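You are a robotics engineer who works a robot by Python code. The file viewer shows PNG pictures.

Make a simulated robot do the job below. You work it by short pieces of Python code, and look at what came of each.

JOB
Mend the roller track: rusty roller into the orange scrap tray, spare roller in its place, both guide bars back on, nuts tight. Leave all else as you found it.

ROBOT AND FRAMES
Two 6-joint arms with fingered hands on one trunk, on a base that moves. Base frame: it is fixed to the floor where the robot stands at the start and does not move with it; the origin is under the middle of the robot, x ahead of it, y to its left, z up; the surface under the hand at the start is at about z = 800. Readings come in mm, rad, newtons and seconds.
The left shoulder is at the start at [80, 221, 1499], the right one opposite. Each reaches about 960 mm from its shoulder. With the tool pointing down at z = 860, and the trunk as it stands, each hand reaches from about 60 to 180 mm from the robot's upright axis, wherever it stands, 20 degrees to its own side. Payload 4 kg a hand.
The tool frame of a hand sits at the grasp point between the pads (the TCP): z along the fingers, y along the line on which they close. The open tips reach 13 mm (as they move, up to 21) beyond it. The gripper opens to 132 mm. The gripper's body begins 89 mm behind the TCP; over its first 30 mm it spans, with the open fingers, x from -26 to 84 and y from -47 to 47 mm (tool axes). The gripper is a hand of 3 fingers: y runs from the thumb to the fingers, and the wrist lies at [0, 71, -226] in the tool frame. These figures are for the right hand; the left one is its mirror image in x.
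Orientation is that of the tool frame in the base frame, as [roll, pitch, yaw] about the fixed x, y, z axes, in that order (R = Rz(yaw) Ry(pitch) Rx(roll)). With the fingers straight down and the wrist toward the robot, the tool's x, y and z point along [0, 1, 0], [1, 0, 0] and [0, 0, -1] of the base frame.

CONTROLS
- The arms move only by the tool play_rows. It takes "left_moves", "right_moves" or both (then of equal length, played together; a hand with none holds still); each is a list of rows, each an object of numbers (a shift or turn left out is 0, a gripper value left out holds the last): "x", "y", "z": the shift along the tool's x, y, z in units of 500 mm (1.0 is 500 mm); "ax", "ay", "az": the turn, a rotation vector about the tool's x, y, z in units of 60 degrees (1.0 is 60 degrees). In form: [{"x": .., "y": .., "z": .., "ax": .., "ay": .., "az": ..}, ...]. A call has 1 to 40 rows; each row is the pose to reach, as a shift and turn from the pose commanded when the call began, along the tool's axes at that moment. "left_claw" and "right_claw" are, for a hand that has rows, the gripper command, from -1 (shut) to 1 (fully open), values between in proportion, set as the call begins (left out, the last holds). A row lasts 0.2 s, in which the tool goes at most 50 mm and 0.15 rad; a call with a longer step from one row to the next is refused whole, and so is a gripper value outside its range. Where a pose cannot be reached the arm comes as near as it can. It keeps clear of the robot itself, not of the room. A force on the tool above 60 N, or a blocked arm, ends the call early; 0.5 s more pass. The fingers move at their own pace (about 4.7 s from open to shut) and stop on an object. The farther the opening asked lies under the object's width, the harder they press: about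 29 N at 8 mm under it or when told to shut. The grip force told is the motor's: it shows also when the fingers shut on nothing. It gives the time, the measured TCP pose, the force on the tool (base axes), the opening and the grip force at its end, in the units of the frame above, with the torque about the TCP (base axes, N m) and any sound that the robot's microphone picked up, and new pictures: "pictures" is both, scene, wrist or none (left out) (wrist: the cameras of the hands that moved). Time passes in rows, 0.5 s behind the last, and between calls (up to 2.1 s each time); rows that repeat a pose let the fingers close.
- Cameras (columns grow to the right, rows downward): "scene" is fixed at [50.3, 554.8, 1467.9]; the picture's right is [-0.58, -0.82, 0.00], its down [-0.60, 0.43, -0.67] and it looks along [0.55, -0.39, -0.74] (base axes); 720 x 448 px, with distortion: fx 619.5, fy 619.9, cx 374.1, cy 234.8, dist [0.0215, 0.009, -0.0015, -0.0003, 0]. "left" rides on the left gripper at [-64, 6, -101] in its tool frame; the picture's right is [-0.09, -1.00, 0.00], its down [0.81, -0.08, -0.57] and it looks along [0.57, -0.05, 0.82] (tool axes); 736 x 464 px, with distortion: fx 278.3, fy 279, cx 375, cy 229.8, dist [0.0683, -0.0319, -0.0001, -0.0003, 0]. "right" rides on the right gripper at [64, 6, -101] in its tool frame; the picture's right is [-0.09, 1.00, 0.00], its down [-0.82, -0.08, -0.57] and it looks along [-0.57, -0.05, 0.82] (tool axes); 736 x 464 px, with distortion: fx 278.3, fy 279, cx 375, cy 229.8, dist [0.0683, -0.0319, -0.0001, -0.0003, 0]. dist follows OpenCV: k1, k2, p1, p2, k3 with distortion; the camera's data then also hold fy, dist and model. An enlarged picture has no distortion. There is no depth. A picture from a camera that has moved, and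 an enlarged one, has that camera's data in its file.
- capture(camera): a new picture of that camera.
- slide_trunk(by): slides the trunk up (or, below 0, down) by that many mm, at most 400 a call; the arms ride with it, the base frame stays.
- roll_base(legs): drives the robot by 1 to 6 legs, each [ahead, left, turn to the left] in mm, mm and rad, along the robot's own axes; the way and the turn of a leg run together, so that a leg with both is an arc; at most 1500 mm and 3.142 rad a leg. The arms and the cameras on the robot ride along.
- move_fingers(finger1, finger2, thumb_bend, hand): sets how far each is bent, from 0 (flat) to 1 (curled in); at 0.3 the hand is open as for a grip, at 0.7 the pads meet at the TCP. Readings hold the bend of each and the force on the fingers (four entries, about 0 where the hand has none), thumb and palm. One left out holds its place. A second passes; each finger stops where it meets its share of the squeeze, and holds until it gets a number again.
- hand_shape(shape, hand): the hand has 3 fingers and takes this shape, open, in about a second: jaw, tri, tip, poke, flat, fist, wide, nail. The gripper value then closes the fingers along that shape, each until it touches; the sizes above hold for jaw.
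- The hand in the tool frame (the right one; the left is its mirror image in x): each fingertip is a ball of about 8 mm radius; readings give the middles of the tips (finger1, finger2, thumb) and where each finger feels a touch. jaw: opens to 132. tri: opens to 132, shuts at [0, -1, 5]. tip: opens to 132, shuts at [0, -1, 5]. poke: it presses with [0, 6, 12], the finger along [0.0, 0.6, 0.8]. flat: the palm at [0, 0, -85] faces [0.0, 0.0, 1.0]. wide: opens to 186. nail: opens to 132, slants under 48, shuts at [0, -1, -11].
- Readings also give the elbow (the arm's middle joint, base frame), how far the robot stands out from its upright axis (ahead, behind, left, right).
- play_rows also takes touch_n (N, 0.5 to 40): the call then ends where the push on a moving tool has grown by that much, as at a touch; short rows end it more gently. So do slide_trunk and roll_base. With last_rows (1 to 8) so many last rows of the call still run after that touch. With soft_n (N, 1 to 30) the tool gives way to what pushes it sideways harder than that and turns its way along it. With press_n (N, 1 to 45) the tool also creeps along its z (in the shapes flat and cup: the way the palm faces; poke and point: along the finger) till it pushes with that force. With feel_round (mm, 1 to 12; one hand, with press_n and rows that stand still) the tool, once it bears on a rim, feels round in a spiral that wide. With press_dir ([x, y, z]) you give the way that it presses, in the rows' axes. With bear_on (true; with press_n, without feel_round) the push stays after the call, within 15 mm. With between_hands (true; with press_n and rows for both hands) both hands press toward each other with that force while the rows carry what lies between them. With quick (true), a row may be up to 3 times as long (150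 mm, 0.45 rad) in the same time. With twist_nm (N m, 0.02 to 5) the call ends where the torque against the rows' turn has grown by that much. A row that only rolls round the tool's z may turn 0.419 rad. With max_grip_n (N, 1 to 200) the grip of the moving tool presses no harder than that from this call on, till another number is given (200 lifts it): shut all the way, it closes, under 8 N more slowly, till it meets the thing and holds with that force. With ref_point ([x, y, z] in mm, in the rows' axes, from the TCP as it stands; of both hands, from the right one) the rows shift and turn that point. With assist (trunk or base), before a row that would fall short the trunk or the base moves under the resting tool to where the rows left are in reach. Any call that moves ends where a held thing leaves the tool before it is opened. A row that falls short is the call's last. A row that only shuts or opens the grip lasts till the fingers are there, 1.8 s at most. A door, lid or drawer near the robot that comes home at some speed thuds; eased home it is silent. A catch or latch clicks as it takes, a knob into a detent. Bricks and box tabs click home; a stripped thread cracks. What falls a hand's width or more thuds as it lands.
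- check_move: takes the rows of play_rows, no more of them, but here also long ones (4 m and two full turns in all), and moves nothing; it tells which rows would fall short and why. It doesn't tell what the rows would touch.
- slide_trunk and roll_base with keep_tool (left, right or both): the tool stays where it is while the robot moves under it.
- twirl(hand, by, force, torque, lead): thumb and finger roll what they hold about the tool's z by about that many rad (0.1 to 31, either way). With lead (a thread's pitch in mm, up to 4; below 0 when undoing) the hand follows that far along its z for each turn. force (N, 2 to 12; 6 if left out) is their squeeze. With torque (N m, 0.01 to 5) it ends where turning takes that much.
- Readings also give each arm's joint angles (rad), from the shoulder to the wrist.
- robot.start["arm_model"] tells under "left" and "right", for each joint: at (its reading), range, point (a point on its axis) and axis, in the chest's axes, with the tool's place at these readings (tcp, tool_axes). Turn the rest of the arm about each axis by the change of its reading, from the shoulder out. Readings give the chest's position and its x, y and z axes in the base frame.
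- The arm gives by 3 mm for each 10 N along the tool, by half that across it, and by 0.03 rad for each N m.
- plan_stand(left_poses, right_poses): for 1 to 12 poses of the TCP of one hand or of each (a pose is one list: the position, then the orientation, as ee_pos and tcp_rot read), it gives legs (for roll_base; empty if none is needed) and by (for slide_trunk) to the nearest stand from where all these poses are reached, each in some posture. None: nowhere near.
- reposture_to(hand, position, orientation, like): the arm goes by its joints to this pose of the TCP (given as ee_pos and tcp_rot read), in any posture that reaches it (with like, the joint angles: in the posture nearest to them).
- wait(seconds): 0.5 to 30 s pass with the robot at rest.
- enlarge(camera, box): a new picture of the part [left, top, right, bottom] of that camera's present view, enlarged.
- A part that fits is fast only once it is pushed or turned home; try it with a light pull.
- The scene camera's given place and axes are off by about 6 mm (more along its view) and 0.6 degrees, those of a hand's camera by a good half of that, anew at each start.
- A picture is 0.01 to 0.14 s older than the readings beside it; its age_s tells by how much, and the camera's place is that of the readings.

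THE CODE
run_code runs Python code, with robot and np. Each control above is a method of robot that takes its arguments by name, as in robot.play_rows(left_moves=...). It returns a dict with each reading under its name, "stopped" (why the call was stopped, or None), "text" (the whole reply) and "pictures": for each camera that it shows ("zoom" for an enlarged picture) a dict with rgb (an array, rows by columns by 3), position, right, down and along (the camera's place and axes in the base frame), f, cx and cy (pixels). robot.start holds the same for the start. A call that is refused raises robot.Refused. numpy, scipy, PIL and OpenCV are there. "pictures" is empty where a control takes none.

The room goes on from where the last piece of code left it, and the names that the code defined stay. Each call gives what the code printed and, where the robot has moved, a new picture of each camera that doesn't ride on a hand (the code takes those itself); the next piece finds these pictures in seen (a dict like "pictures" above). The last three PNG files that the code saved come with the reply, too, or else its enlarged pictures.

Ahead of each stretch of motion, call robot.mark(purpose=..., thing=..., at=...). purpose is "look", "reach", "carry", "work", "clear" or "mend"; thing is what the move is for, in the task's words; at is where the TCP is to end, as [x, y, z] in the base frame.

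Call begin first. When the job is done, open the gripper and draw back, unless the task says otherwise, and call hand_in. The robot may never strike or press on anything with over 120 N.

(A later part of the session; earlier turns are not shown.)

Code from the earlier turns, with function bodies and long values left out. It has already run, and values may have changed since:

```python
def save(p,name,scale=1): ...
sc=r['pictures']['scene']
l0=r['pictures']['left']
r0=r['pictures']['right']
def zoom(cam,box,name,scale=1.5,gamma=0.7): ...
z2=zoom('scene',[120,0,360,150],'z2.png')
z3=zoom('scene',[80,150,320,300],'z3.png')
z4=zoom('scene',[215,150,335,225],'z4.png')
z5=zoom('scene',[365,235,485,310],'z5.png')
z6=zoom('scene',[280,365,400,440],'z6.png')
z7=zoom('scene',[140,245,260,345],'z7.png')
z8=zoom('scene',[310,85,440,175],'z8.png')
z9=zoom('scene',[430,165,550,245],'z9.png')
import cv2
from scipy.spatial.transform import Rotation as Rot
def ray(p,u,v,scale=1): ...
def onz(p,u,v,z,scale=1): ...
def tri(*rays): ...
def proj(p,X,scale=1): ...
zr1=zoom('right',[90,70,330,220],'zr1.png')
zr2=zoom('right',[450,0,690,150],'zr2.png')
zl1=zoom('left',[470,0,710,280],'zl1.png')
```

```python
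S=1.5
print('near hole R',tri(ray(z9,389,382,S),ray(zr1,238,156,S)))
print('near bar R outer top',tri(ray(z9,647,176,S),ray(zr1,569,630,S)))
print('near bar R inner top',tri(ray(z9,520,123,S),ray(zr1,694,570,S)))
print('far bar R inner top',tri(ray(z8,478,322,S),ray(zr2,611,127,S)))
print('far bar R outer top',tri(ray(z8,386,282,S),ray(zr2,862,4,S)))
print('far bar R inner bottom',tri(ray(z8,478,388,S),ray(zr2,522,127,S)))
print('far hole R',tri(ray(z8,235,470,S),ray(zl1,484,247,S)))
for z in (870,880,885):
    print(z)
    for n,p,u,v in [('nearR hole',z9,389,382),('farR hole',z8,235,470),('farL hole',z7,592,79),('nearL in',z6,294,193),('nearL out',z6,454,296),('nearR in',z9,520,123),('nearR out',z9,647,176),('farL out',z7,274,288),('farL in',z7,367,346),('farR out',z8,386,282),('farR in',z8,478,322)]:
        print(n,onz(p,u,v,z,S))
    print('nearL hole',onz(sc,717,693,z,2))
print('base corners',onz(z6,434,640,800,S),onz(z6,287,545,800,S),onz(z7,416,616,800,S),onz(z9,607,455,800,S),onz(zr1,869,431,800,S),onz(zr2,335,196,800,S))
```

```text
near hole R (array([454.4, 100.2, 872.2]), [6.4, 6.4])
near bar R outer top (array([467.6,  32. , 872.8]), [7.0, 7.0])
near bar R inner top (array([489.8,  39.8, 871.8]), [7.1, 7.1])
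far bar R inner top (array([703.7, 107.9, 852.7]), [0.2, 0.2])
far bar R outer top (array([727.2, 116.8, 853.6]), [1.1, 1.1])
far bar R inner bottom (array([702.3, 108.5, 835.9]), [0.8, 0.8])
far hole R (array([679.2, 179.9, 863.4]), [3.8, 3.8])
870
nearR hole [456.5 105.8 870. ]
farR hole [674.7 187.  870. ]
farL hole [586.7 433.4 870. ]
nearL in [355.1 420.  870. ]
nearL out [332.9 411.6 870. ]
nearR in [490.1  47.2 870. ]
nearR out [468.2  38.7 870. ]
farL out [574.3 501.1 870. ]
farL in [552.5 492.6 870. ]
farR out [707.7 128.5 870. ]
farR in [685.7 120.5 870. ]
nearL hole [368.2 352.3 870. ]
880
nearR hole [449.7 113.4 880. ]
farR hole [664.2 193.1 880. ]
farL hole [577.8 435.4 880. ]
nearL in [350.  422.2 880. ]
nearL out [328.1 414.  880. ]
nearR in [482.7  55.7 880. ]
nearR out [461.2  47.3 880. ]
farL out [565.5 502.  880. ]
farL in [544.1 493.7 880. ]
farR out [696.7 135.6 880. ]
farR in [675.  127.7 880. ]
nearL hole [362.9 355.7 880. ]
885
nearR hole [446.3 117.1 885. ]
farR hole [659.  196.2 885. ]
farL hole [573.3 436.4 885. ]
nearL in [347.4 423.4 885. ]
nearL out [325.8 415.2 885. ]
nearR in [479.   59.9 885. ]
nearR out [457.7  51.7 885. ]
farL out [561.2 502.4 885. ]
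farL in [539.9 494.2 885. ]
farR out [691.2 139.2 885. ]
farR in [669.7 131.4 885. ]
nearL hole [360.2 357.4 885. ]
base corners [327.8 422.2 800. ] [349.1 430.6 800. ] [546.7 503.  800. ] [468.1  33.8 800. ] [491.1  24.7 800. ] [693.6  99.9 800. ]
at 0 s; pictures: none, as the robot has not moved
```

```python
th=np.radians(20.1); U=np.array([np.cos(th),np.sin(th),0]); V=np.array([-np.sin(th),np.cos(th),0]); C0=np.array([521.5,269.6,0])
def tf(X): X=np.array(X)-C0; return np.array([X@U,X@V,X[2]])
for n,u,v,z in [('table FR corner',1254,357,805),('table front edge',937,893,805),('table BL corner',56,534,805),('table left edge',560,880,805),('table right edge',660,133,805),('tray rim a',845,270,840),('tray rim b',1180,413,840),('tray rim c',1232,333,840),('tray bot',1172,443,805),('tray bot2',844,305,805),('sign BL',287,637,805),('spare tip',844,234,830),('cradle',797,262,805),('tab',867,628,808)]:
    X=onz(sc,u,v,z,2); print(n,X,tf(X))
print('robot',tf([0,0,0]))
AM=robot.start['arm_model']
def fk_chest(h,q,full=False):
    m=AM[h]; R=np.eye(3); t=np.zeros(3); pts=[]
    for i in range(7):
        a=np.array(m['axis'][i]); p=np.array(m['point'][i])
        pts.append(R@p+t)
        if np.linalg.norm(a)<0.5: continue
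        Ri=Rot.from_rotvec(a/np.linalg.norm(a)*(q[i]-m['at'][i])).as_matrix()
        t=t+R@(p-Ri@p); R=R@Ri
    P=R@np.array(m['tcp'])+t; Rt=R@np.array(m['tool_axes']).T
    return (P,Rt,pts) if full else (P,Rt)
for h in ('left','right'):
    P,Rt=fk_chest(h,robot.start[h+'_joint angles'])
    Rc=np.array(robot.start['chest axes']).T
    print(h,Rc@P+robot.start['chest position'],robot.start[h+'_ee_pos'],Rot.from_matrix(Rc@Rt).as_euler('xyz').round(3).tolist(),robot.start[h+'_tcp_rot'])
za=zoom('scene',[400,90,640,240],'za.png')
zb=zoom('scene',[480,298,720,448],'zb.png')
zc=zoom('scene',[240,0,480,150],'zc.png')
```

```text
table FR corner [ 413.7 -188.   805. ] [-258.5 -392.7  805. ]
table front edge [226.9 303.1 805. ] [-265.2  132.7  805. ]
table BL corner [769.9 629.  805. ] [356.8 252.1 805. ]
table left edge [353.3 469.3 805. ] [-89.4 245.3 805. ]
table right edge [951.5  23.1 805. ] [ 319.1 -379.2  805. ]
tray rim a [651.7  35.7 840. ] [  41.9 -264.4  840. ]
tray rim b [386. -59. 840.] [-240.2 -262.   840. ]
tray rim c [ 421.8 -156.8  840. ] [-240.1 -366.2  840. ]
tray bot [386.7 -64.5 805. ] [-241.4 -267.4  805. ]
tray bot2 [649.8  35.7 805. ] [  40.1 -263.7  805. ]
sign BL [597.  532.4 805. ] [161.2 220.8 805. ]
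spare tip [699.6  -1.6 830. ] [  74.1 -315.9  830. ]
cradle [717.4  33.6 805. ] [ 102.9 -289.   805. ]
tab [385.6 224.7 808. ] [-143.     4.5  808. ]
robot [-582.4  -74.     0. ]
left [725.2 220.5 972. ] [727.8, 221.3, 968.8] [2.638, 0.0, 1.571] [2.642, 0.001, 1.572]
right [576.7  53.  948.7] [581.1, 55.8, 945.3] [3.14, -0.0, 1.57] [-3.141, 0.002, 1.57]
za.png (450, 720, 3) {'position': array([  50.3,  554.8, 1467.9]), 'right': array([-0.6, -0.8,  0. ]), 'down': array([-0.6,  0.4, -0.7]), 'along': array([ 0.6, -0.4, -0.7]), 'f': 1861.7, 'cx': -77.0, 'cy': 433.8, 'age_s': 0.017}
zb.png (450, 720, 3) {'position': array([  50.3,  554.8, 1467.9]), 'right': array([-0.6, -0.8,  0. ]), 'down': array([-0.6,  0.4, -0.7]), 'along': array([ 0.6, -0.4, -0.7]), 'f': 1861.7, 'cx': -315.1, 'cy': -189.3, 'age_s': 0.017}
zc.png (450, 720, 3) {'position': array([  50.3,  554.8, 1467.9]), 'right': array([-0.6, -0.8,  0. ]), 'down': array([-0.6,  0.4, -0.7]), 'along': array([ 0.6, -0.4, -0.7]), 'f': 1861.6, 'cx': 402.1, 'cy': 702.7, 'age_s': 0.017}
at 0 s; pictures: za.png, zb.png, zc.png
```

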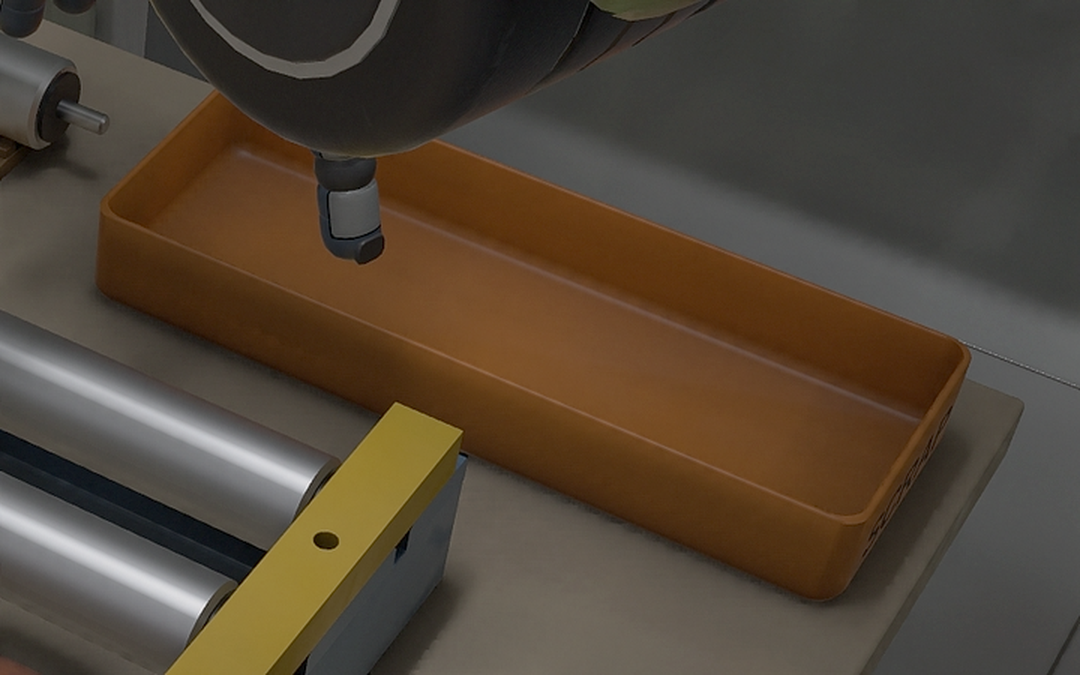

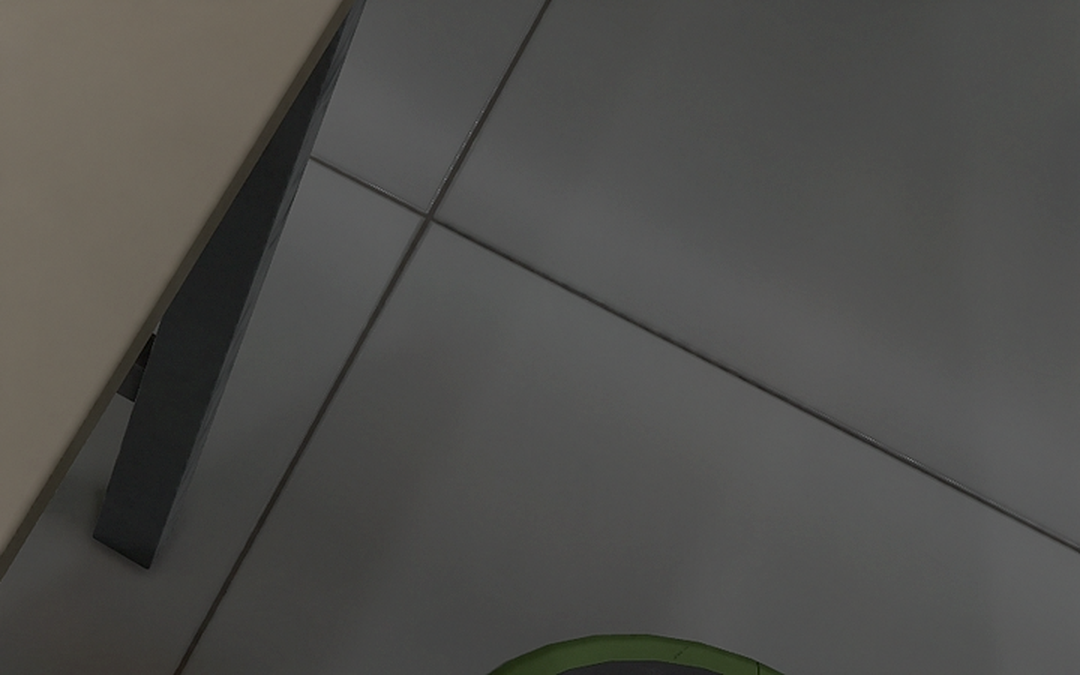

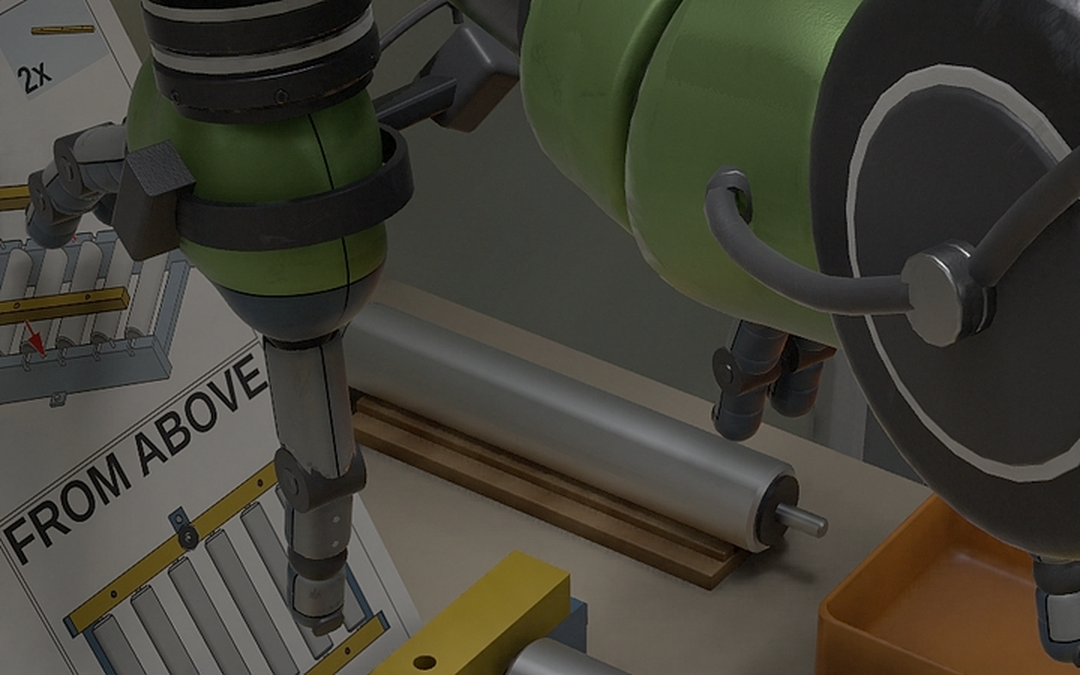

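```python
from scipy.optimize import least_squares
def Rdown(yaw,tilt=0):  # yaw: heading (deg) of tool y in base frame
    return Rot.from_euler('xyz',[np.pi-np.radians(tilt),0,np.radians(yaw+90)]).as_matrix()
chest=np.array(robot.start['chest position']); Rc=np.array(robot.start['chest axes']).T
idx=[0,1,3,4,5,6]
def rodr(a,t):
    K=np.array([[0,-a[2],a[1]],[a[2],0,-a[0]],[-a[1],a[0],0]]);return np.eye(3)+np.sin(t)*K+(1-np.cos(t))*K@K
AX={h:[np.array(a)/max(np.linalg.norm(a),1e-9) for a in AM[h]['axis']] for h in AM}
PT={h:np.array(AM[h]['point']) for h in AM}
def fkJ(h,q):
    m=AM[h];R=np.eye(3);t=np.zeros(3);ps=[];as_=[]
    for i in idx:
        ps.append(R@PT[h][i]+t);as_.append(R@AX[h][i])
        Ri=rodr(AX[h][i],q[i]-m['at'][i]);t=t+R@(PT[h][i]-Ri@PT[h][i]);R=R@Ri
    P=R@np.array(m['tcp'])+t;Rt=R@np.array(m['tool_axes']).T
    ps=np.array(ps);as_=np.array(as_)
    J=np.vstack([np.cross(as_,P-ps).T,as_.T*200])
    return P,Rt,J,ps
def ik(h,P,R,q0,dz=0,ch=None,Rch=None,lim=True,n=60):
    ch=chest if ch is None else ch; Rch=Rc if Rch is None else Rch
    Pc=Rch.T@(np.array(P)-ch-[0,0,dz]);Rr=Rch.T@R;q=np.array(q0,float);rg=np.array(AM[h]['range'])
    for k in range(n):
        p,r,J,_=fkJ(h,q);e=np.r_[Pc-p,200*Rot.from_matrix(Rr@r.T).as_rotvec()]
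        if np.linalg.norm(e)<0.05:break
        dq=J.T@np.linalg.solve(J@J.T+25*np.eye(6),e);m=np.abs(dq).max()
        if m>0.4:dq*=0.4/m
        q[idx]+=dq
        if lim:q=np.clip(q,rg[:,0],rg[:,1])
    return q,np.linalg.norm(e)
def W(u,v,z): return C0+u*U+v*V+[0,0,z]
ptsW={'nutN':W(-117,0,880),'nutF':W(117,0,880),'rusty':W(0,-33,845),'tray':W(-100,-315,825),'spare':W(197,-316,828),'park1':W(-185,0,810),'park2':W(-235,0,810)}
for h in ('left','right'):
  for n,P in ptsW.items():
    s=''
    for ya in (0,45,90,135,180,-135,-90,-45):
        q0=np.array(robot.start[h+'_joint angles']);
        # continuation in yaw
        q,e=ik(h,P,Rdown(20),q0,lim=False)
        for a in np.linspace(0,ya,7)[1:]: q,e=ik(h,P,Rdown(20+a),q,lim=False)
        rg=np.array(AM[h]['range']);ok=e<1 and np.all(q>=rg[:,0]-1e-6) and np.all(q<=rg[:,1]+1e-6)
        s+=f"\n    {ya:5d} {'OK ' if ok else 'no '} e={e:.0f} q={np.round(q[idx],2).tolist()}"
    print(h,n,P,s)
```

```text
left nutN [411.6 229.4 880. ] 
        0 no  e=0 q=[0.08, 0.05, 1.57, 0.23, -2.29, 0.36]
       45 no  e=0 q=[0.2, -0.03, 1.66, 0.61, -2.01, 1.09]
       90 OK  e=0 q=[0.24, -0.17, 1.8, 0.69, -1.55, 1.69]
      135 OK  e=0 q=[0.14, -0.3, 1.91, 0.42, -1.04, 2.45]
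      180 no  e=0 q=[-0.06, -0.31, 1.92, -0.31, -0.98, 3.64]
     -135 OK  e=0 q=[-0.18, -0.2, 1.83, -0.68, -1.45, -1.8]
      -90 OK  e=0 q=[-0.16, -0.06, 1.69, -0.65, -1.94, -1.2]
      -45 no  e=0 q=[-0.05, 0.04, 1.58, -0.32, -2.26, -0.5]
left nutF [631.4 309.8 880. ] 
        0 no  e=26 q=[0.18, 0.9, 0.22, 0.11, -1.81, 0.15]
       45 OK  e=0 q=[0.26, 0.81, 0.37, 0.52, -1.66, 0.8]
       90 OK  e=0 q=[0.29, 0.51, 0.92, 0.71, -1.42, 1.53]
      135 OK  e=0 q=[0.24, 0.34, 1.18, 0.5, -1.01, 2.31]
      180 no  e=0 q=[0.13, 0.3, 1.24, -0.18, -0.86, 3.43]
     -135 no  e=0 q=[0.05, 1.24, -0.66, -1.28, -0.64, -0.95]
      -90 no  e=0 q=[0.04, 1.11, -0.3, -0.72, -1.18, -0.85]
      -45 no  e=12 q=[0.1, 1.08, -0.17, -0.32, -1.51, -0.41]
left rusty [532.8 238.6 845. ] 
        0 no  e=0 q=[0.08, 0.44, 0.93, 0.19, -2.04, 0.3]
       45 OK  e=0 q=[0.17, 0.33, 1.1, 0.58, -1.83, 1.0]
       90 OK  e=0 q=[0.19, 0.17, 1.33, 0.7, -1.41, 1.64]
      135 OK  e=0 q=[0.12, 0.04, 1.48, 0.43, -0.95, 2.43]
      180 no  e=0 q=[-0.02, 0.02, 1.5, -0.3, -0.88, 3.62]
     -135 OK  e=0 q=[-0.11, 0.13, 1.37, -0.68, -1.31, -1.78]
      -90 OK  e=0 q=[-0.1, 0.29, 1.15, -0.63, -1.75, -1.14]
      -45 no  e=0 q=[-0.02, 0.42, 0.96, -0.29, -2.02, -0.45]
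left tray [535.8 -60.6 825. ] 
        0 no  e=16 q=[-0.46, 0.92, -0.02, 0.48, -1.44, 0.61]
       45 OK  e=0 q=[-0.42, 0.52, 0.74, 0.72, -1.34, 1.35]
       90 OK  e=0 q=[-0.46, 0.32, 1.05, 0.59, -0.92, 2.12]
      135 no  e=0 q=[-0.57, 1.14, -0.71, 3.46, -0.27, -0.21]
      180 no  e=0 q=[-0.66, 1.1, -0.56, 4.9, -0.59, -0.91]
     -135 no  e=0 q=[-0.68, 0.96, -0.16, -0.76, -1.14, -0.88]
      -90 no  e=25 q=[-0.63, 0.93, -0.02, -0.36, -1.52, -0.46]
      -45 no  e=34 q=[-0.54, 0.94, -0.02, 0.06, -1.61, 0.08]
left spare [815.1  40.5 828. ] 
        0 no  e=196 q=[-0.19, 0.97, 0.19, 0.28, -1.66, 0.47]
       45 no  e=166 q=[-0.15, 0.95, 0.19, 0.6, -1.31, 1.09]
       90 no  e=133 q=[-0.16, 0.92, 0.19, 0.68, -0.78, 1.75]
      135 no  e=107 q=[-0.22, 0.9, 0.19, 0.17, -0.37, 2.84]
      180 no  e=121 q=[-0.3, 0.9, 0.19, -0.51, -0.52, 4.06]
     -135 no  e=148 q=[-0.33, 0.93, 0.19, -0.68, -1.06, -1.4]
      -90 no  e=183 q=[-0.31, 0.96, 0.19, -0.45, -1.52, -0.78]
      -45 no  e=202 q=[-0.26, 0.98, 0.19, -0.09, -1.74, -0.16]
left park1 [347.8 206.  810. ] 
        0 no  e=0 q=[0.03, -0.1, 1.52, 0.23, -2.09, 0.37]
       45 OK  e=0 q=[0.17, -0.18, 1.6, 0.58, -1.82, 1.0]
       90 OK  e=0 q=[0.21, -0.32, 1.72, 0.71, -1.35, 1.56]
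      135 OK  e=0 q=[0.08, -0.43, 1.8, 0.46, -0.79, 2.4]
      180 no  e=0 q=[-0.19, -0.43, 1.79, -0.48, -0.8, 3.92]
     -135 OK  e=0 q=[-0.32, -0.31, 1.71, -0.71, -1.36, -1.55]
      -90 OK  e=0 q=[-0.27, -0.18, 1.6, -0.57, -1.83, -0.98]
      -45 no  e=0 q=[-0.13, -0.1, 1.52, -0.22, -2.09, -0.35]
left park2 [300.8 188.8 810. ] 
        0 no  e=0 q=[-0.03, -0.22, 1.64, 0.27, -2.06, 0.42]
       45 OK  e=0 q=[0.13, -0.31, 1.71, 0.59, -1.78, 1.02]
       90 OK  e=0 q=[0.17, -0.44, 1.8, 0.72, -1.3, 1.57]
      135 OK  e=0 q=[-0.01, -0.55, 1.86, 0.42, -0.7, 2.48]
      180 no  e=0 q=[-0.35, -0.53, 1.85, -0.59, -0.84, 4.13]
     -135 OK  e=0 q=[-0.46, -0.41, 1.78, -0.71, -1.44, -1.42]
      -90 OK  e=0 q=[-0.38, -0.28, 1.69, -0.53, -1.87, -0.88]
      -45 no  e=0 q=[-0.21, -0.21, 1.63, -0.17, -2.1, -0.26]
right nutN [411.6 229.4 880. ] 
        0 no  e=15 q=[-0.87, 1.02, -0.02, 0.32, -1.61, 0.43]
       45 no  e=20 q=[-0.96, 1.08, -0.14, -0.11, -1.61, -0.14]
       90 OK  e=0 q=[-1.03, 0.82, 0.36, -0.52, -1.66, -0.8]
      135 OK  e=0 q=[-1.06, 0.51, 0.92, -0.71, -1.42, -1.53]
      180 no  e=0 q=[-1.01, 1.27, -0.76, -1.74, -0.41, -0.84]
     -135 no  e=0 q=[-0.91, 1.28, -0.81, 2.55, -0.26, 0.4]
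      -90 OK  e=0 q=[-0.82, 0.41, 1.07, 0.66, -1.21, 1.89]
      -45 OK  e=0 q=[-0.82, 0.64, 0.71, 0.66, -1.59, 1.18]
right nutF [631.4 309.8 880. ] 
        0 no  e=179 q=[-0.73, 0.84, 0.58, 0.21, -1.97, 0.38]
       45 no  e=180 q=[-0.8, 0.84, 0.58, -0.19, -1.99, -0.34]
       90 no  e=153 q=[-0.85, 0.83, 0.58, -0.52, -1.67, -1.05]
      135 no  e=114 q=[-0.85, 0.8, 0.58, -0.61, -1.16, -1.72]
      180 no  e=84 q=[-0.81, 0.77, 0.58, -0.27, -0.69, -2.61]
     -135 no  e=82 q=[-0.73, 0.77, 0.58, 0.24, -0.68, 2.68]
      -90 no  e=111 q=[-0.68, 0.79, 0.58, 0.6, -1.12, 1.76]
      -45 no  e=151 q=[-0.68, 0.83, 0.58, 0.53, -1.64, 1.09]
right rusty [532.8 238.6 845. ] 
        0 no  e=99 q=[-0.75, 0.74, 0.58, 0.24, -1.91, 0.4]
       45 no  e=100 q=[-0.83, 0.75, 0.58, -0.18, -1.94, -0.31]
       90 no  e=76 q=[-0.89, 0.72, 0.58, -0.54, -1.65, -0.97]
      135 no  e=36 q=[-0.9, 0.69, 0.58, -0.7, -1.16, -1.57]
      180 no  e=3 q=[-0.84, 0.81, 0.26, -0.64, -0.53, -2.17]
     -135 OK  e=0 q=[-0.75, 0.8, 0.27, 0.55, -0.48, 2.34]
      -90 no  e=31 q=[-0.69, 0.68, 0.58, 0.7, -1.09, 1.65]
      -45 no  e=71 q=[-0.7, 0.72, 0.58, 0.57, -1.59, 1.06]
right tray [535.8 -60.6 825. ] 
        0 OK  e=0 q=[-0.34, 0.65, 0.51, -0.01, -1.85, -0.01]
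       45 OK  e=0 q=[-0.43, 0.53, 0.71, -0.44, -1.79, -0.68]
       90 OK  e=0 q=[-0.48, 0.34, 1.02, -0.69, -1.5, -1.33]
      135 OK  e=0 q=[-0.45, 0.17, 1.25, -0.62, -1.04, -2.04]
      180 no  e=0 q=[-0.34, 0.11, 1.34, 0.01, -0.75, -3.16]
     -135 OK  e=0 q=[-0.22, 0.18, 1.25, 0.63, -1.05, 2.01]
      -90 OK  e=0 q=[-0.19, 0.35, 1.01, 0.69, -1.51, 1.32]
      -45 OK  e=0 q=[-0.25, 0.54, 0.7, 0.43, -1.8, 0.66]
right spare [815.1  40.5 828. ] 
        0 no  e=216 q=[-0.34, 0.8, 0.58, -0.0, -1.96, -0.01]
       45 no  e=202 q=[-0.4, 0.79, 0.58, -0.37, -1.8, -0.71]
       90 no  e=168 q=[-0.43, 0.77, 0.58, -0.59, -1.35, -1.39]
      135 no  e=137 q=[-0.41, 0.73, 0.58, -0.44, -0.8, -2.19]
      180 no  e=112 q=[-0.34, 0.72, 0.58, 0.0, -0.56, -3.15]
     -135 no  e=137 q=[-0.27, 0.73, 0.58, 0.45, -0.81, 2.17]
      -90 no  e=169 q=[-0.25, 0.77, 0.58, 0.59, -1.36, 1.38]
      -45 no  e=203 q=[-0.28, 0.79, 0.58, 0.36, -1.8, 0.69]
right park1 [347.8 206.  810. ] 
        0 no  e=8 q=[-0.93, 0.94, -0.13, 0.36, -1.42, 0.41]
       45 no  e=21 q=[-1.03, 0.71, 0.38, -0.07, -1.78, -0.1]
       90 OK  e=0 q=[-1.11, 0.82, 0.1, -0.49, -1.46, -0.62]
      135 no  e=0 q=[-1.15, 1.04, -0.45, -0.98, -0.89, -0.8]
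      180 OK  e=0 q=[-1.11, 0.23, 1.13, -0.6, -0.91, -2.12]
     -135 no  e=0 q=[-0.99, 1.12, -0.77, 2.88, -0.36, 0.14]
      -90 no  e=0 q=[-0.89, 1.09, -0.64, 1.51, -0.58, 0.74]
      -45 OK  e=0 q=[-0.87, 0.48, 0.75, 0.67, -1.47, 1.16]
right park2 [300.8 188.8 810. ] 
        0 OK  e=0 q=[-0.99, 0.5, 0.73, 0.4, -1.8, 0.61]
       45 OK  e=0 q=[-1.08, 0.58, 0.58, -0.03, -1.86, -0.05]
       90 OK  e=0 q=[-1.18, 0.47, 0.77, -0.46, -1.77, -0.71]
      135 OK  e=0 q=[-1.23, 0.29, 1.05, -0.7, -1.45, -1.35]
      180 OK  e=0 q=[-1.19, 0.13, 1.27, -0.61, -0.98, -2.06]
     -135 no  e=0 q=[-1.07, 0.07, 1.34, 0.07, -0.71, 3.04]
      -90 OK  e=0 q=[-0.95, 0.15, 1.24, 0.66, -1.05, 1.94]
      -45 OK  e=0 q=[-0.93, 0.31, 1.01, 0.68, -1.51, 1.26]
at 0 s; pictures: none, as the robot has not moved
```

```python
# parametric track model; params: cx,cy,ztop(bar top),yaw,half gauge a,half len L,hole h,half width w,bar height t,frame height H,frame half length F
names=['cx','cy','zt','yaw','a','L','h','w','t','H','F','nut']
p0=np.array([525,262,862,20.1,117.5,200,132,12,18,50,212,20.])
def model(p,f):
    d=dict(zip(names,p)); u,v,z=f(d) if callable(f) else eval(f,{},d)
    c,s=np.cos(np.radians(d['yaw'])),np.sin(np.radians(d['yaw']))
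    return np.array([d['cx']+c*u-s*v,d['cy']+s*u+c*v,d['zt']+z])
obs=[('scene',z9,389,382,'-a,-h,0'),('scene',z8,235,470,'a,-h,0'),('scene',z7,592,79,'a,h,0'),
('scene',z6,294,193,'-a+w,L,0'),('scene',z6,454,296,'-a-w,L,0'),('scene',z6,459,367,'-a-w,L,-t'),('scene',z6,303,267,'-a+w,L,-t'),
('scene',z9,520,123,'-a+w,-L,0'),('scene',z9,647,176,'-a-w,-L,0'),('scene',z7,274,288,'a+w,L,0'),('scene',z7,367,346,'a-w,L,0'),('scene',z7,386,405,'a-w,L,-t'),
('scene',z8,386,282,'a+w,-L,0'),('scene',z8,478,322,'a-w,-L,0'),('scene',z8,478,388,'a-w,-L,-t'),
('scene',z6,434,640,'-a-w,F,-t-H'),('scene',z6,287,545,'-a+w,F,-t-H'),('scene',z7,416,616,'a-w,F,-t-H'),('scene',z9,607,455,'-a-w,-F,-t-H'),
('scene',z4,542,344,'a,0,nut'),('scene',z5,511,251,'-a,0,nut'),
('right',zr1,238,156,'-a,-h,0'),('right',zr1,569,630,'-a-w,-L,0'),('right',zr1,694,570,'-a+w,-L,0'),('right',zr1,736,517,'-a+w,-L,-t'),('right',zr1,869,431,'-a+w,-F,-t-H'),
('right',zr2,611,127,'a-w,-L,0'),('right',zr2,862,4,'a+w,-L,0'),('right',zr2,522,127,'a-w,-L,-t'),('right',zr2,335,196,'a-w,-F,-t-H'),
('left',zl1,484,247,'a,-h,0')]
def corr(p,e):
    Rm=np.array([p['right'],p['down'],p['along']]).T
    R2=Rm@Rot.from_rotvec(np.radians(e[3:])).as_matrix()
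    q={k:v for k,v in p.items()}; q['position']=np.array(p['position'])+Rm@e[:3]; q['right'],q['down'],q['along']=R2.T
    return q
def res(x):
    p=x[:12];E={'scene':x[12:18],'right':x[18:24],'left':x[24:30]};r=[]
    for c,pic,u,v,f in obs: r+=list((proj(corr(pic,E[c]),model(p,f),S)[0]-[u,v])/1.5)
    r+=list(E['scene']/[4,4,8,.5,.5,.5])+list(E['right']/[2.5,2.5,3,.3,.3,.3])+list(E['left']/[2.5,2.5,3,.3,.3,.3])
    return np.array(r)
s=least_squares(res,np.r_[p0,np.zeros(18)]);x=s.x
print(dict(zip(names,x[:12].round(2))));print(x[12:].round(2).reshape(3,6).tolist());print(s.fun[:62].reshape(-1,2).T)
print('sd',np.sqrt(np.diag(np.linalg.inv(s.jac.T@s.jac))).round(2).tolist())
Es,Er,El=x[12:18],x[18:24],x[24:30];PM=x[:12]
th=np.radians(PM[3]); U=np.array([np.cos(th),np.sin(th),0]); V=np.array([-np.sin(th),np.cos(th),0]); C0=np.array([PM[0],PM[1],0])
ZT=PM[2]-PM[8]-PM[9];print('table',ZT)
X,e=tri(ray(corr(z2,Es),531,530,S),ray(corr(l0,El),711,510,2));print('sign mid',tf(X),e)
X,e=tri(ray(corr(z3,Es),395,82,S),ray(corr(l0,El),781,768,2));print('sign mid2',tf(X),e)
print('sign BL',tf(onz(corr(z7,Es),158,498,ZT+3,S)))
X,e=tri(ray(corr(z8,Es),900,244,S),ray(corr(r0,Er),1051,409,2));print('spare tip',tf(X),e)
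for z in (100,200,300): print('base edge',z,[ (lambda X:(X,round(np.hypot(X[0],X[1]))))(onz(corr(zb,Es),u,v,z,S)) for u,v in ((490,672),(620,634),(790,672))])
print('leg',tf(onz(corr(zb,Es),150,570,0,S)),tf(onz(corr(zb,Es),93,537,0,S)))
```

```text
{'cx': np.float64(521.98), 'cy': np.float64(260.14), 'zt': np.float64(879.22), 'yaw': np.float64(20.06), 'a': np.float64(116.86), 'L': np.float64(199.55), 'h': np.float64(131.9), 'w': np.float64(11.73), 't': np.float64(17.41), 'H': np.float64(56.06), 'F': np.float64(209.07), 'nut': np.float64(17.46)}
[[4.17, -0.57, -1.9, 0.71, 0.21, -0.05], [1.55, -0.64, 0.1, -0.05, -0.14, 0.24], [0.44, 1.13, 0.35, -0.04, 0.01, 0.03]]
[[ 0.4  0.1  0.2  0.1 -1.   0.4  0.7  0.2 -0.8 -0.9 -1.7  0.6  0.2  0.2  0.5  0.4  0.1  0.7 -0.4 -0.   0.1 -0.1  0.5 -0.6 -0.3  0.6  0.5 -0.5  0.6 -0.7  0. ]
 [ 0.7  0.6  0.5 -0.1  0.   0.8 -0.6  0.3  0.8 -1.2 -0.1  0.1 -0.3 -0.7  0.2  1.4 -2.3  1.3 -1.4  0.  -0.   0.3  0.  -0.2 -0.1 -0.5 -0.4  0.1  0.2  0.5  0.1]]
sd [1.84, 1.94, 2.91, 0.21, 1.02, 1.74, 1.16, 0.11, 0.24, 0.55, 1.83, 0.29, 2.78, 2.72, 6.94, 0.05, 0.15, 0.16, 1.8, 1.99, 2.37, 0.13, 0.18, 0.19, 2.09, 2.0, 2.63, 0.29, 0.29, 0.3]
table 805.7566019612393
sign mid [231.4 -57.7 929.7] [0.1, 0.1]
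sign mid2 [231.4  76.7 930.9] [0.6, 0.6]
sign BL [164.  219.2 808.8]
spare tip [  77.4 -325.   834.7] [0.5, 0.5]
base edge 100 [(array([ 264.4, -208.1,  100. ]), 336), (array([ 239.5, -278.5,  100. ]), 367), (array([ 176.1, -333.1,  100. ]), 377)]
base edge 200 [(array([ 248.5, -152.6,  200. ]), 292), (array([ 225.5, -217.8,  200. ]), 314), (array([ 166.7, -268.5,  200. ]), 316)]
base edge 300 [(array([232.7, -97.2, 300. ]), 252), (array([ 211.5, -157.2,  300. ]), 263), (array([ 157.3, -203.9,  300. ]), 258)]
leg [-227.6 -357.1    0. ] [-192.3 -356.8    0. ]
at 0 s; pictures: none, as the robot has not moved
```

```python
YAW=PM[3]
def RT(ya,tilt=0): return Rdown(YAW+ya,tilt)
def ik2(h,P,R,ch,Rch):
    Pc=Rch.T@(P-ch); sg=1 if h=='left' else -1
    a=np.arctan2(Pc[1]-sg*221,Pc[0]-74); y=Rch.T@R[:,1]; rel=(np.arctan2(y[1],y[0])-a+np.pi)%(2*np.pi)-np.pi
    q0=[sg*a,0.1,0,1.3,sg*0.7*np.sin(rel),-1.45-0.55*np.cos(rel),sg*rel]
    q,e=ik(h,P,R,q0,0,ch,Rch,lim=True,n=40)
    return q,e
def stand(ru,rv,hd,dz):
    Rz=Rot.from_euler('z',YAW+hd,degrees=True).as_matrix()
    return W(ru,rv,1499.4+dz)+Rz@[3,0.6,0],Rz@Rc
def show(ru,rv,hd,dz):
    ch,Rch=stand(ru,rv,hd,dz);print('stand',ru,rv,hd,dz)
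    for h,n,P,ya in [('right','barN',W(-117,0,870),180),('right','barN+',W(-117,0,925),180),('right','park',W(-195,0,815),180),('right','rusty',W(0,-33,856),90),('right','rusty+',W(0,-33,920),90),('right','rusty',W(0,-33,856),-90),('right','tray+',W(-100,-325,900),90),('right','spare',W(200,-325,835),90),('right','spare',W(200,-325,835),-90),('left','barF',W(117,0,870),0),('left','barF+',W(117,0,920),0)]:
        q,e=ik2(h,P,RT(ya),ch,Rch);print('  ',h,n,ya,'e=%.0f'%e,np.round(q[idx],2).tolist())
    for h,n,P in [('right','nutN',W(-117,0,891)),('left','nutF',W(117,0,891)),('left','nutN',W(-117,0,891)),('right','nutF',W(117,0,891))]:
        print('  ',h,n,''.join('#' if ik2(h,P,RT(ya),ch,Rch)[1]<1 else '.' for ya in range(-180,180,10)))
print(tf([0,0,0]))
show(-480,-70,0,-80);show(-480,-70,5,-50);show(-480,-70,0,0)
```

```text
[-579.6  -65.3    0. ]
stand -480 -70 0 -80
   right barN 180 e=0 [-0.94, -0.04, 1.88, -0.55, -1.4, -2.23]
   right barN+ 180 e=0 [-0.94, -0.01, 2.0, -0.54, -1.54, -2.32]
   right park 180 e=0 [-1.13, -0.16, 1.83, -0.63, -1.38, -1.98]
   right rusty 90 e=19 [-0.69, 0.38, 1.28, -0.6, -2.01, -1.07]
   right rusty+ 90 e=65 [-0.69, 0.4, 1.46, -0.67, -2.01, -1.2]
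   right rusty -90 e=0 [-0.44, 0.17, 1.58, 0.63, -1.44, 2.03]
   right tray+ 90 e=0 [-0.12, -0.18, 2.1, -0.74, -1.91, -1.71]
   right spare 90 e=0 [-0.06, 0.71, 0.67, -0.7, -1.47, -1.4]
   right spare -90 e=0 [0.17, 0.76, 0.58, 0.69, -1.5, 1.29]
   left barF 0 e=55 [-0.25, 0.7, 0.81, 0.19, -2.01, 0.3]
   left barF+ 0 e=114 [-0.24, 0.68, 1.03, 0.23, -2.01, 0.35]
   right nutN ####..#########................#####
   left nutF ###########............###########..
   left nutN #######.................#########.##
   right nutF ###.##############.......###########
stand -480 -70 5 -50
   right barN 180 e=0 [-0.88, -0.1, 1.85, -0.57, -1.34, -2.16]
   right barN+ 180 e=0 [-0.88, -0.08, 1.99, -0.56, -1.48, -2.25]
   right park 180 e=0 [-1.09, -0.19, 1.78, -0.66, -1.33, -1.89]
   right rusty 90 e=6 [-0.61, 0.33, 1.28, -0.58, -2.01, -1.02]
   right rusty+ 90 e=54 [-0.61, 0.33, 1.46, -0.65, -2.01, -1.15]
   right rusty -90 e=0 [-0.35, 0.11, 1.57, 0.63, -1.38, 1.98]
   right tray+ 90 e=0 [-0.02, -0.25, 2.07, -0.72, -1.83, -1.66]
   right spare 90 e=0 [0.04, 0.66, 0.67, -0.71, -1.42, -1.38]
   right spare -90 e=0 [0.28, 0.72, 0.56, 0.69, -1.47, 1.24]
   left barF 0 e=1 [-0.34, 0.96, 0.21, 0.17, -1.84, 0.24]
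   left barF+ 0 e=52 [-0.34, 0.78, 0.72, 0.19, -2.01, 0.3]
   right nutN #####.##########...............#####
   left nutF #############.......##############.#
   left nutN ########................#########.##
   right nutF ###.###############.....############
stand -480 -70 0 0
   right barN 180 e=0 [-0.94, -0.05, 1.65, -0.59, -1.2, -2.1]
   right barN+ 180 e=0 [-0.94, -0.05, 1.81, -0.56, -1.34, -2.19]
   right park 180 e=0 [-1.13, -0.13, 1.57, -0.68, -1.19, -1.83]
   right rusty 90 e=0 [-0.69, 0.42, 0.99, -0.55, -1.86, -0.92]
   right rusty+ 90 e=7 [-0.69, 0.39, 1.23, -0.59, -2.01, -1.04]
   right rusty -90 e=0 [-0.44, 0.18, 1.34, 0.66, -1.25, 1.88]
   right tray+ 90 e=0 [-0.12, -0.21, 1.89, -0.7, -1.74, -1.55]
   right spare 90 e=26 [-0.06, 0.7, 0.5, -0.69, -1.32, -1.3]
   right spare -90 e=32 [0.17, 0.71, 0.5, 0.67, -1.39, 1.22]
   left barF 0 e=90 [-0.25, 0.86, 0.28, 0.16, -1.81, 0.23]
   left barF+ 0 e=16 [-0.25, 0.74, 0.64, 0.18, -2.01, 0.28]
   right nutN #####.###########............#######
   left nutF ##################################.#
   left nutN #########.............###########.##
   right nutF ###.#########................#######
at 0 s; pictures: none, as the robot has not moved
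```

```python
from scipy.interpolate import PchipInterpolator
ST=dict(robot.start); LOG=[]
def upd(r):
    for k,v in r.items():
        if k!='pictures': ST[k]=v
    LOG.append({k:v for k,v in r.items() if k!='pictures'}); return r
def pose(h): return np.array(ST[h+'_ee_pos'],float),Rot.from_euler('xyz',ST[h+'_tcp_rot']).as_matrix()
def tpose(h):
    P,R=pose(h); e=ST[h+'_tcp_rot']
    ya=np.degrees(e[2])-90-YAW; ya=(ya+270)%360-270
    tilt=(180-np.degrees(e[0])+180)%360-180
    return np.r_[tf(P),ya,tilt,np.degrees(e[1])]
def RT6(t): return Rot.from_euler('xyz',[180-t[4],t[5],t[3]+YAW+90],degrees=True).as_matrix()
def full(t): t=list(t); return np.array(t+[0]*(6-len(t)),float)
def row(P0,R0,P,R):
    d=R0.T@(P-P0)/500; a=Rot.from_matrix(R0.T@R).as_rotvec()/np.radians(60)
    return dict(zip(('x','y','z','ax','ay','az'),map(float,np.r_[d,a])))
def path(h,wps,step=35,astep=7.5,n=None,start=None,ease=True):
    T=np.array([tpose(h) if start is None else full(start)]+[full(w) for w in wps])
    seg=np.maximum(np.linalg.norm(np.diff(T[:,:3],axis=0),axis=1)/step,np.linalg.norm(np.diff(T[:,3:],axis=0),axis=1)/astep)
    seg=np.maximum(seg,1e-3); s=np.r_[0,np.cumsum(seg)]; f=PchipInterpolator(s,T)
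    ss=np.linspace(0,s[-1],400);D=f(ss)
    c=np.r_[0,np.cumsum(np.maximum(np.linalg.norm(np.diff(D[:,:3],axis=0),axis=1)/step,np.linalg.norm(np.diff(D[:,3:],axis=0),axis=1)/astep)+1e-9)]
    if n is None: n=int(np.ceil(c[-1]+(1.2 if ease else 0)))
    w=np.ones(n)
    if ease and n>=3: w[0]=.5;w[-1]=.4
    k=np.cumsum(w)/w.sum()*c[-1]
    return f(np.interp(k,c,ss))
def rows_of(h,TT,start=None):
    P0,R0=pose(h) if start is None else (W(*start[:3]),RT6(full(start)))
    return [row(P0,R0,W(*t[:3]),RT6(t)) for t in TT]
def claw(w): return float(np.clip(-1+2*w/132,-1,1))
def rep(h):
    F=np.array(ST[h+'_wrist_force']);M=np.array(ST[h+'_torque'])
    print(h,'t=%.1f'%ST['clock'],'pose',np.round(tpose(h),2).tolist(),'F',np.round([F@U,F@V,F[2]],1).tolist(),'M',np.round([M@U,M@V,M[2]],2).tolist(),'w',ST[h+'_gripper_width'],'g',ST[h+'_gripper_force'],'ff',ST[h+'_finger forces'],'stop:',ST['stopped'])
def sign_clear(P,R,h,op=83):
    sx=-1 if h=='left' else 1
    sp=[([12,op-9,5],10),([-12,op-9,5],10),([0,-op+9,5],10),([15,op-15,-35],16),([-15,op-15,-35],16),([0,-op+15,-35],16),([0,0,-120],55),([sx*70,6,-108],30),([-sx*60,6,-125],30),([0,71,-226],65)]
    m=1e9
    for c,r in sp:
        X=tf(P+R@c); d=np.array([X[0]-164,X[2]-809]); s=np.clip(d@[.485,.875],0,330)
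        m=min(m,np.linalg.norm(np.r_[d-s*np.array([.485,.875]),max(0,abs(X[1])-225)])-r)
    return m
def sim(h,TT,ch=None,Rch=None,op=83,every=1,q=None):
    ch=np.array(ST['chest position']) if ch is None else ch;Rch=np.array(ST['chest axes']).T if Rch is None else Rch
    q=np.array(ST[h+'_joint angles']) if q is None else q
    for i,t in enumerate(TT):
        t=full(t);q,e=ik(h,W(*t[:3]),RT6(t),q,0,ch,Rch)
        if i%every==0 or i==len(TT)-1 or e>1: print(i,t,'e=%.0f'%e,np.round(q[idx],2).tolist(),'sign %.0f'%sign_clear(W(*t[:3]),RT6(t),h,op))
    return q
rep('left');rep('right')
TL=path('left',[[125,-50,962,-85,12],[117,0,945,-170,0]])
TR=path('right',[[-25,-255,960,-90,0]],n=len(TL))
ql=sim('left',TL,every=2);qr=sim('right',TR,every=3)
print(robot.check_move(left_moves=rows_of('left',TL),right_moves=rows_of('right',TR))['text'])
for f in (0.25,.5,.75,1):
    ch,Rch=stand(-578+98*f,-66-2*f,-20+24*f,0)
    ql=sim('left',TL[-1:],ch,Rch,q=ql);qr=sim('right',TR[-1:],ch,Rch,q=qr)
print(proj(corr(sc,Es),[l0['position'],r0['position']],2))
for n,u,v in [('table FR corner',1254,357),('table front edge',937,893),('table BL corner',56,534),('table left edge',560,880)]: print(n,tf(onz(corr(sc,Es),u,v,ZT,2)))
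```

```text
left t=0.0 pose [180.0, -107.1, 968.8, -20.0, 28.62, 0.06] F [0.1, -0.6, -0.4] M [-0.04, -0.02, 0.0] w 132.1 g 0.1 ff [0.0, 0.1, 0.1, 0.1, 0.0, 0.0] stop: None
right t=0.0 pose [-14.58, -212.22, 945.3, -20.11, -0.03, 0.11] F [-0.6, 0.2, -0.1] M [0.0, -0.02, -0.01] w 132.0 g 0.0 ff [0.0, 0.0, 0.1, 0.0, 0.1, 0.0] stop: None
0 [ 175.8 -103.6  968.6  -23.5   27.6    0.1] e=0 [0.01, 0.65, 0.96, -0.01, -1.83, -0.07] sign 13
2 [159.6 -89.9 967.5 -37.5  23.4   0. ] e=0 [0.03, 0.65, 0.98, -0.1, -1.9, -0.35] sign 28
4 [145.  -76.9 966.1 -51.7  19.5   0. ] e=0 [0.04, 0.64, 0.99, -0.21, -1.92, -0.63] sign 45
6 [133.4 -64.7 964.5 -65.9  16.    0. ] e=0 [0.03, 0.63, 1.01, -0.32, -1.91, -0.9] sign 64
8 [126.2 -53.5 962.6 -80.2  12.9   0. ] e=0 [0.03, 0.61, 1.03, -0.43, -1.85, -1.15] sign 82
10 [123.4 -43.3 960.6 -94.6  10.3   0. ] e=0 [0.02, 0.58, 1.07, -0.51, -1.76, -1.39] sign 85
12 [ 121.3  -33.6  958.2 -109.     7.8    0. ] e=0 [0.02, 0.54, 1.13, -0.56, -1.65, -1.62] sign 72
14 [ 119.5  -24.4  955.5 -123.5    5.5    0. ] e=0 [0.02, 0.48, 1.21, -0.58, -1.53, -1.84] sign 59
16 [ 118.2  -15.9  952.5 -138.     3.4    0. ] e=0 [0.03, 0.42, 1.29, -0.56, -1.39, -2.07] sign 47
18 [ 117.4   -8.2  949.3 -152.5    1.7    0. ] e=0 [0.05, 0.36, 1.36, -0.48, -1.25, -2.32] sign 38
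20 [ 117.    -1.3  945.7 -167.1    0.2    0. ] e=0 [0.08, 0.31, 1.42, -0.34, -1.12, -2.6] sign 32
21 [ 117.   -0.  945. -170.   -0.    0.] e=0 [0.09, 0.31, 1.43, -0.31, -1.1, -2.66] sign 31
0 [ -14.8 -213.2  945.7  -21.8   -0.     0.1] e=0 [-0.45, 0.86, 0.49, 0.32, -1.97, 0.51] sign 146
3 [ -16.3 -219.4  947.8  -31.8   -0.     0.1] e=0 [-0.42, 0.79, 0.62, 0.42, -1.98, 0.68] sign 154
6 [ -17.8 -225.5  949.9  -41.8   -0.     0.1] e=0 [-0.4, 0.73, 0.74, 0.51, -1.96, 0.85] sign 165
9 [ -19.3 -231.7  952.   -51.9   -0.     0.1] e=0 [-0.37, 0.68, 0.84, 0.58, -1.93, 1.02] sign 178
12 [ -20.8 -237.8  954.1  -61.9   -0.     0. ] e=0 [-0.35, 0.63, 0.94, 0.64, -1.88, 1.18] sign 193
15 [ -22.3 -243.9  956.2  -71.9   -0.     0. ] e=0 [-0.33, 0.58, 1.03, 0.68, -1.81, 1.34] sign 197
18 [ -23.8 -250.1  958.3  -82.    -0.     0. ] e=0 [-0.32, 0.53, 1.12, 0.7, -1.74, 1.49] sign 199
21 [ -25. -255.  960.  -90.    0.    0.] e=0 [-0.3, 0.5, 1.18, 0.7, -1.68, 1.6] sign 202
every row is in reach
left fingertips at the last pose, as now bent (base frame): [[561.0, 273.0, 941.0], [573.0, 253.0, 941.0], [696.0, 337.0, 942.0]]
right fingertips at the last pose, as now bent (base frame): [[620.0, -56.0, 957.0], [597.0, -64.0, 957.0], [557.0, 80.0, 958.0]]
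0 [ 117.   -0.  945. -170.   -0.    0.] e=0 [-0.05, 0.31, 1.43, -0.33, -1.11, -2.63] sign 31
0 [ -25. -255.  960.  -90.    0.    0.] e=0 [-0.19, 0.35, 1.41, 0.71, -1.74, 1.65] sign 202
0 [ 117.   -0.  945. -170.   -0.    0.] e=0 [-0.17, 0.31, 1.42, -0.34, -1.12, -2.6] sign 31
0 [ -25. -255.  960.  -90.    0.    0.] e=0 [-0.08, 0.22, 1.59, 0.72, -1.79, 1.68] sign 202
0 [ 117.   -0.  945. -170.   -0.    0.] e=0 [-0.3, 0.31, 1.42, -0.35, -1.12, -2.58] sign 31
0 [ -25. -255.  960.  -90.    0.    0.] e=0 [0.05, 0.09, 1.75, 0.73, -1.83, 1.69] sign 202
0 [ 117.   -0.  945. -170.   -0.    0.] e=0 [-0.42, 0.31, 1.42, -0.36, -1.13, -2.56] sign 31
0 [ -25. -255.  960.  -90.    0.    0.] e=0 [0.19, -0.03, 1.89, 0.73, -1.87, 1.68] sign 202
[[676.5  57.9]
 [814.4 123.7]]
table FR corner [-256.5 -408.   805.8]
table front edge [-263.4  129.5  805.8]
table BL corner [364.8 248.7 805.8]
table left edge [-86.4 243.  805.8]
at 0 s; pictures: scene
```

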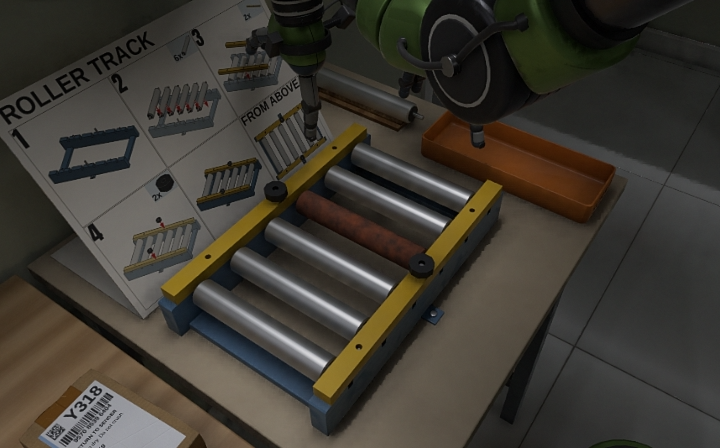

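```python
def mark(p,thing,t): robot.mark(purpose=p,thing=thing,at=[float(x) for x in W(*t[:3])])
def cap(cam,name=None,scale=2):
    r=robot.capture(camera=cam);p=r['pictures'][cam]
    if name: save(p,name,scale)
    return p
mark('reach','far nut',TL[-1])
r=upd(robot.play_rows(left_moves=rows_of('left',TL),right_moves=rows_of('right',TR),left_claw=claw(56),right_claw=claw(50)))
print(r['text']);rep('left');rep('right')
l1=cap('left','l.png');r1=cap('right','r.png')
for h,p in (('left',l1),('right',r1)):
    P,R=pose(h);print(h,R.T@(p['position']-P),(R.T@np.array([p['right'],p['down'],p['along']]).T).round(4).tolist())
for h,p in (('left',l0),('right',r0)):
    P=np.array(robot.start[h+'_ee_pos']);R=Rot.from_euler('xyz',robot.start[h+'_tcp_rot']).as_matrix();print(h,R.T@(p['position']-P),(R.T@np.array([p['right'],p['down'],p['along']]).T).round(4).tolist())
```

```text
clock: 5.6
left_ee_pos: [633.1, 298.2, 946.8]
left_tcp_rot: [-3.14, 0.002, -1.049]
left_wrist_force: [-0.2, 0.9, 0.3]
left_torque: [0.02, -0.04, 0.0]
left_gripper_width: 55.4
left_gripper_force: 0.0
left_shape: jaw
left_bend: [0.53, 0.53, 0.53]
left_finger forces: [0.0, 0.0, 0.0, 0.0, 0.0, 0.0]
left_fingertips: [[-11.7, 36.0, 5.1], [12.2, 36.1, 4.9], [-0.1, -36.8, 4.7]]
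left_joint angles: [0.087, 0.295, 0.0, 1.45, -0.311, -1.112, -2.66]
left_elbow: [224.1, 232.8, 1153.4]
right_ee_pos: [583.3, 9.7, 962.4]
right_tcp_rot: [-3.14, 0.003, 0.35]
right_wrist_force: [-0.5, -0.1, 0.4]
right_torque: [0.01, -0.03, -0.04]
right_gripper_width: 49.1
right_gripper_force: 0.0
right_shape: jaw
right_bend: [0.55, 0.55, 0.55]
right_finger forces: [0.0, 0.0, 0.1, 0.0, 0.0, 0.0]
right_fingertips: [[12.0, 32.1, 5.0], [-12.1, 31.7, 4.8], [0.5, -33.2, 4.4]]
right_joint angles: [-0.302, 0.476, 0.0, 1.223, 0.707, -1.7, 1.618]
right_elbow: [277.2, -160.7, 1183.7]
left joints allow a turn about the tool's z of: [0.175, -1.92]
right joints allow a turn about the tool's z of: [1.396, -0.524]
trunk travel left (down, up): [-752.0, 88.0]
robot x, y, heading: [2.4, 0.3, -0.004]
stands out: [700.0, 290.0, 378.0, 310.0]
chest position: [2.6, 1.0, 1499.2]
chest axes: [[1.0, 0.0, -0.0029], [0.0, 1.0, -0.0006], [0.0029, 0.0006, 1.0]]
left t=5.6 pose [117.43, -2.37, 946.8, -170.17, -0.09, 0.11] F [0.1, 0.9, 0.3] M [0.01, -0.04, 0.0] w 55.4 g 0.0 ff [0.0, 0.0, 0.0, 0.0, 0.0, 0.0] stop: None
right t=5.6 pose [-28.33, -256.28, 962.4, -90.01, -0.09, 0.17] F [-0.5, 0.1, 0.4] M [-0.0, -0.03, -0.04] w 49.1 g 0.0 ff [0.0, 0.0, 0.1, 0.0, 0.0, 0.0] stop: None
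left [ -66.1    6.7 -101.9] [[-0.0933, 0.8157, 0.571], [-0.9956, -0.0764, -0.0534], [0.0001, -0.5735, 0.8192]]
right [  63.9    5.9 -102.7] [[-0.0925, -0.815, -0.572], [0.9956, -0.0754, -0.0536], [0.0005, -0.5746, 0.8184]]
left [ -65.5    7.  -101.3] [[-0.0905, 0.8148, 0.5725], [-0.9959, -0.074, -0.052], [-0.0, -0.575, 0.8182]]
right [  61.3    5.8 -103.5] [[-0.0911, -0.8152, -0.5719], [0.9959, -0.0742, -0.0531], [0.0008, -0.5744, 0.8186]]
at 6 s; pictures: scene, l.png, r.png
```

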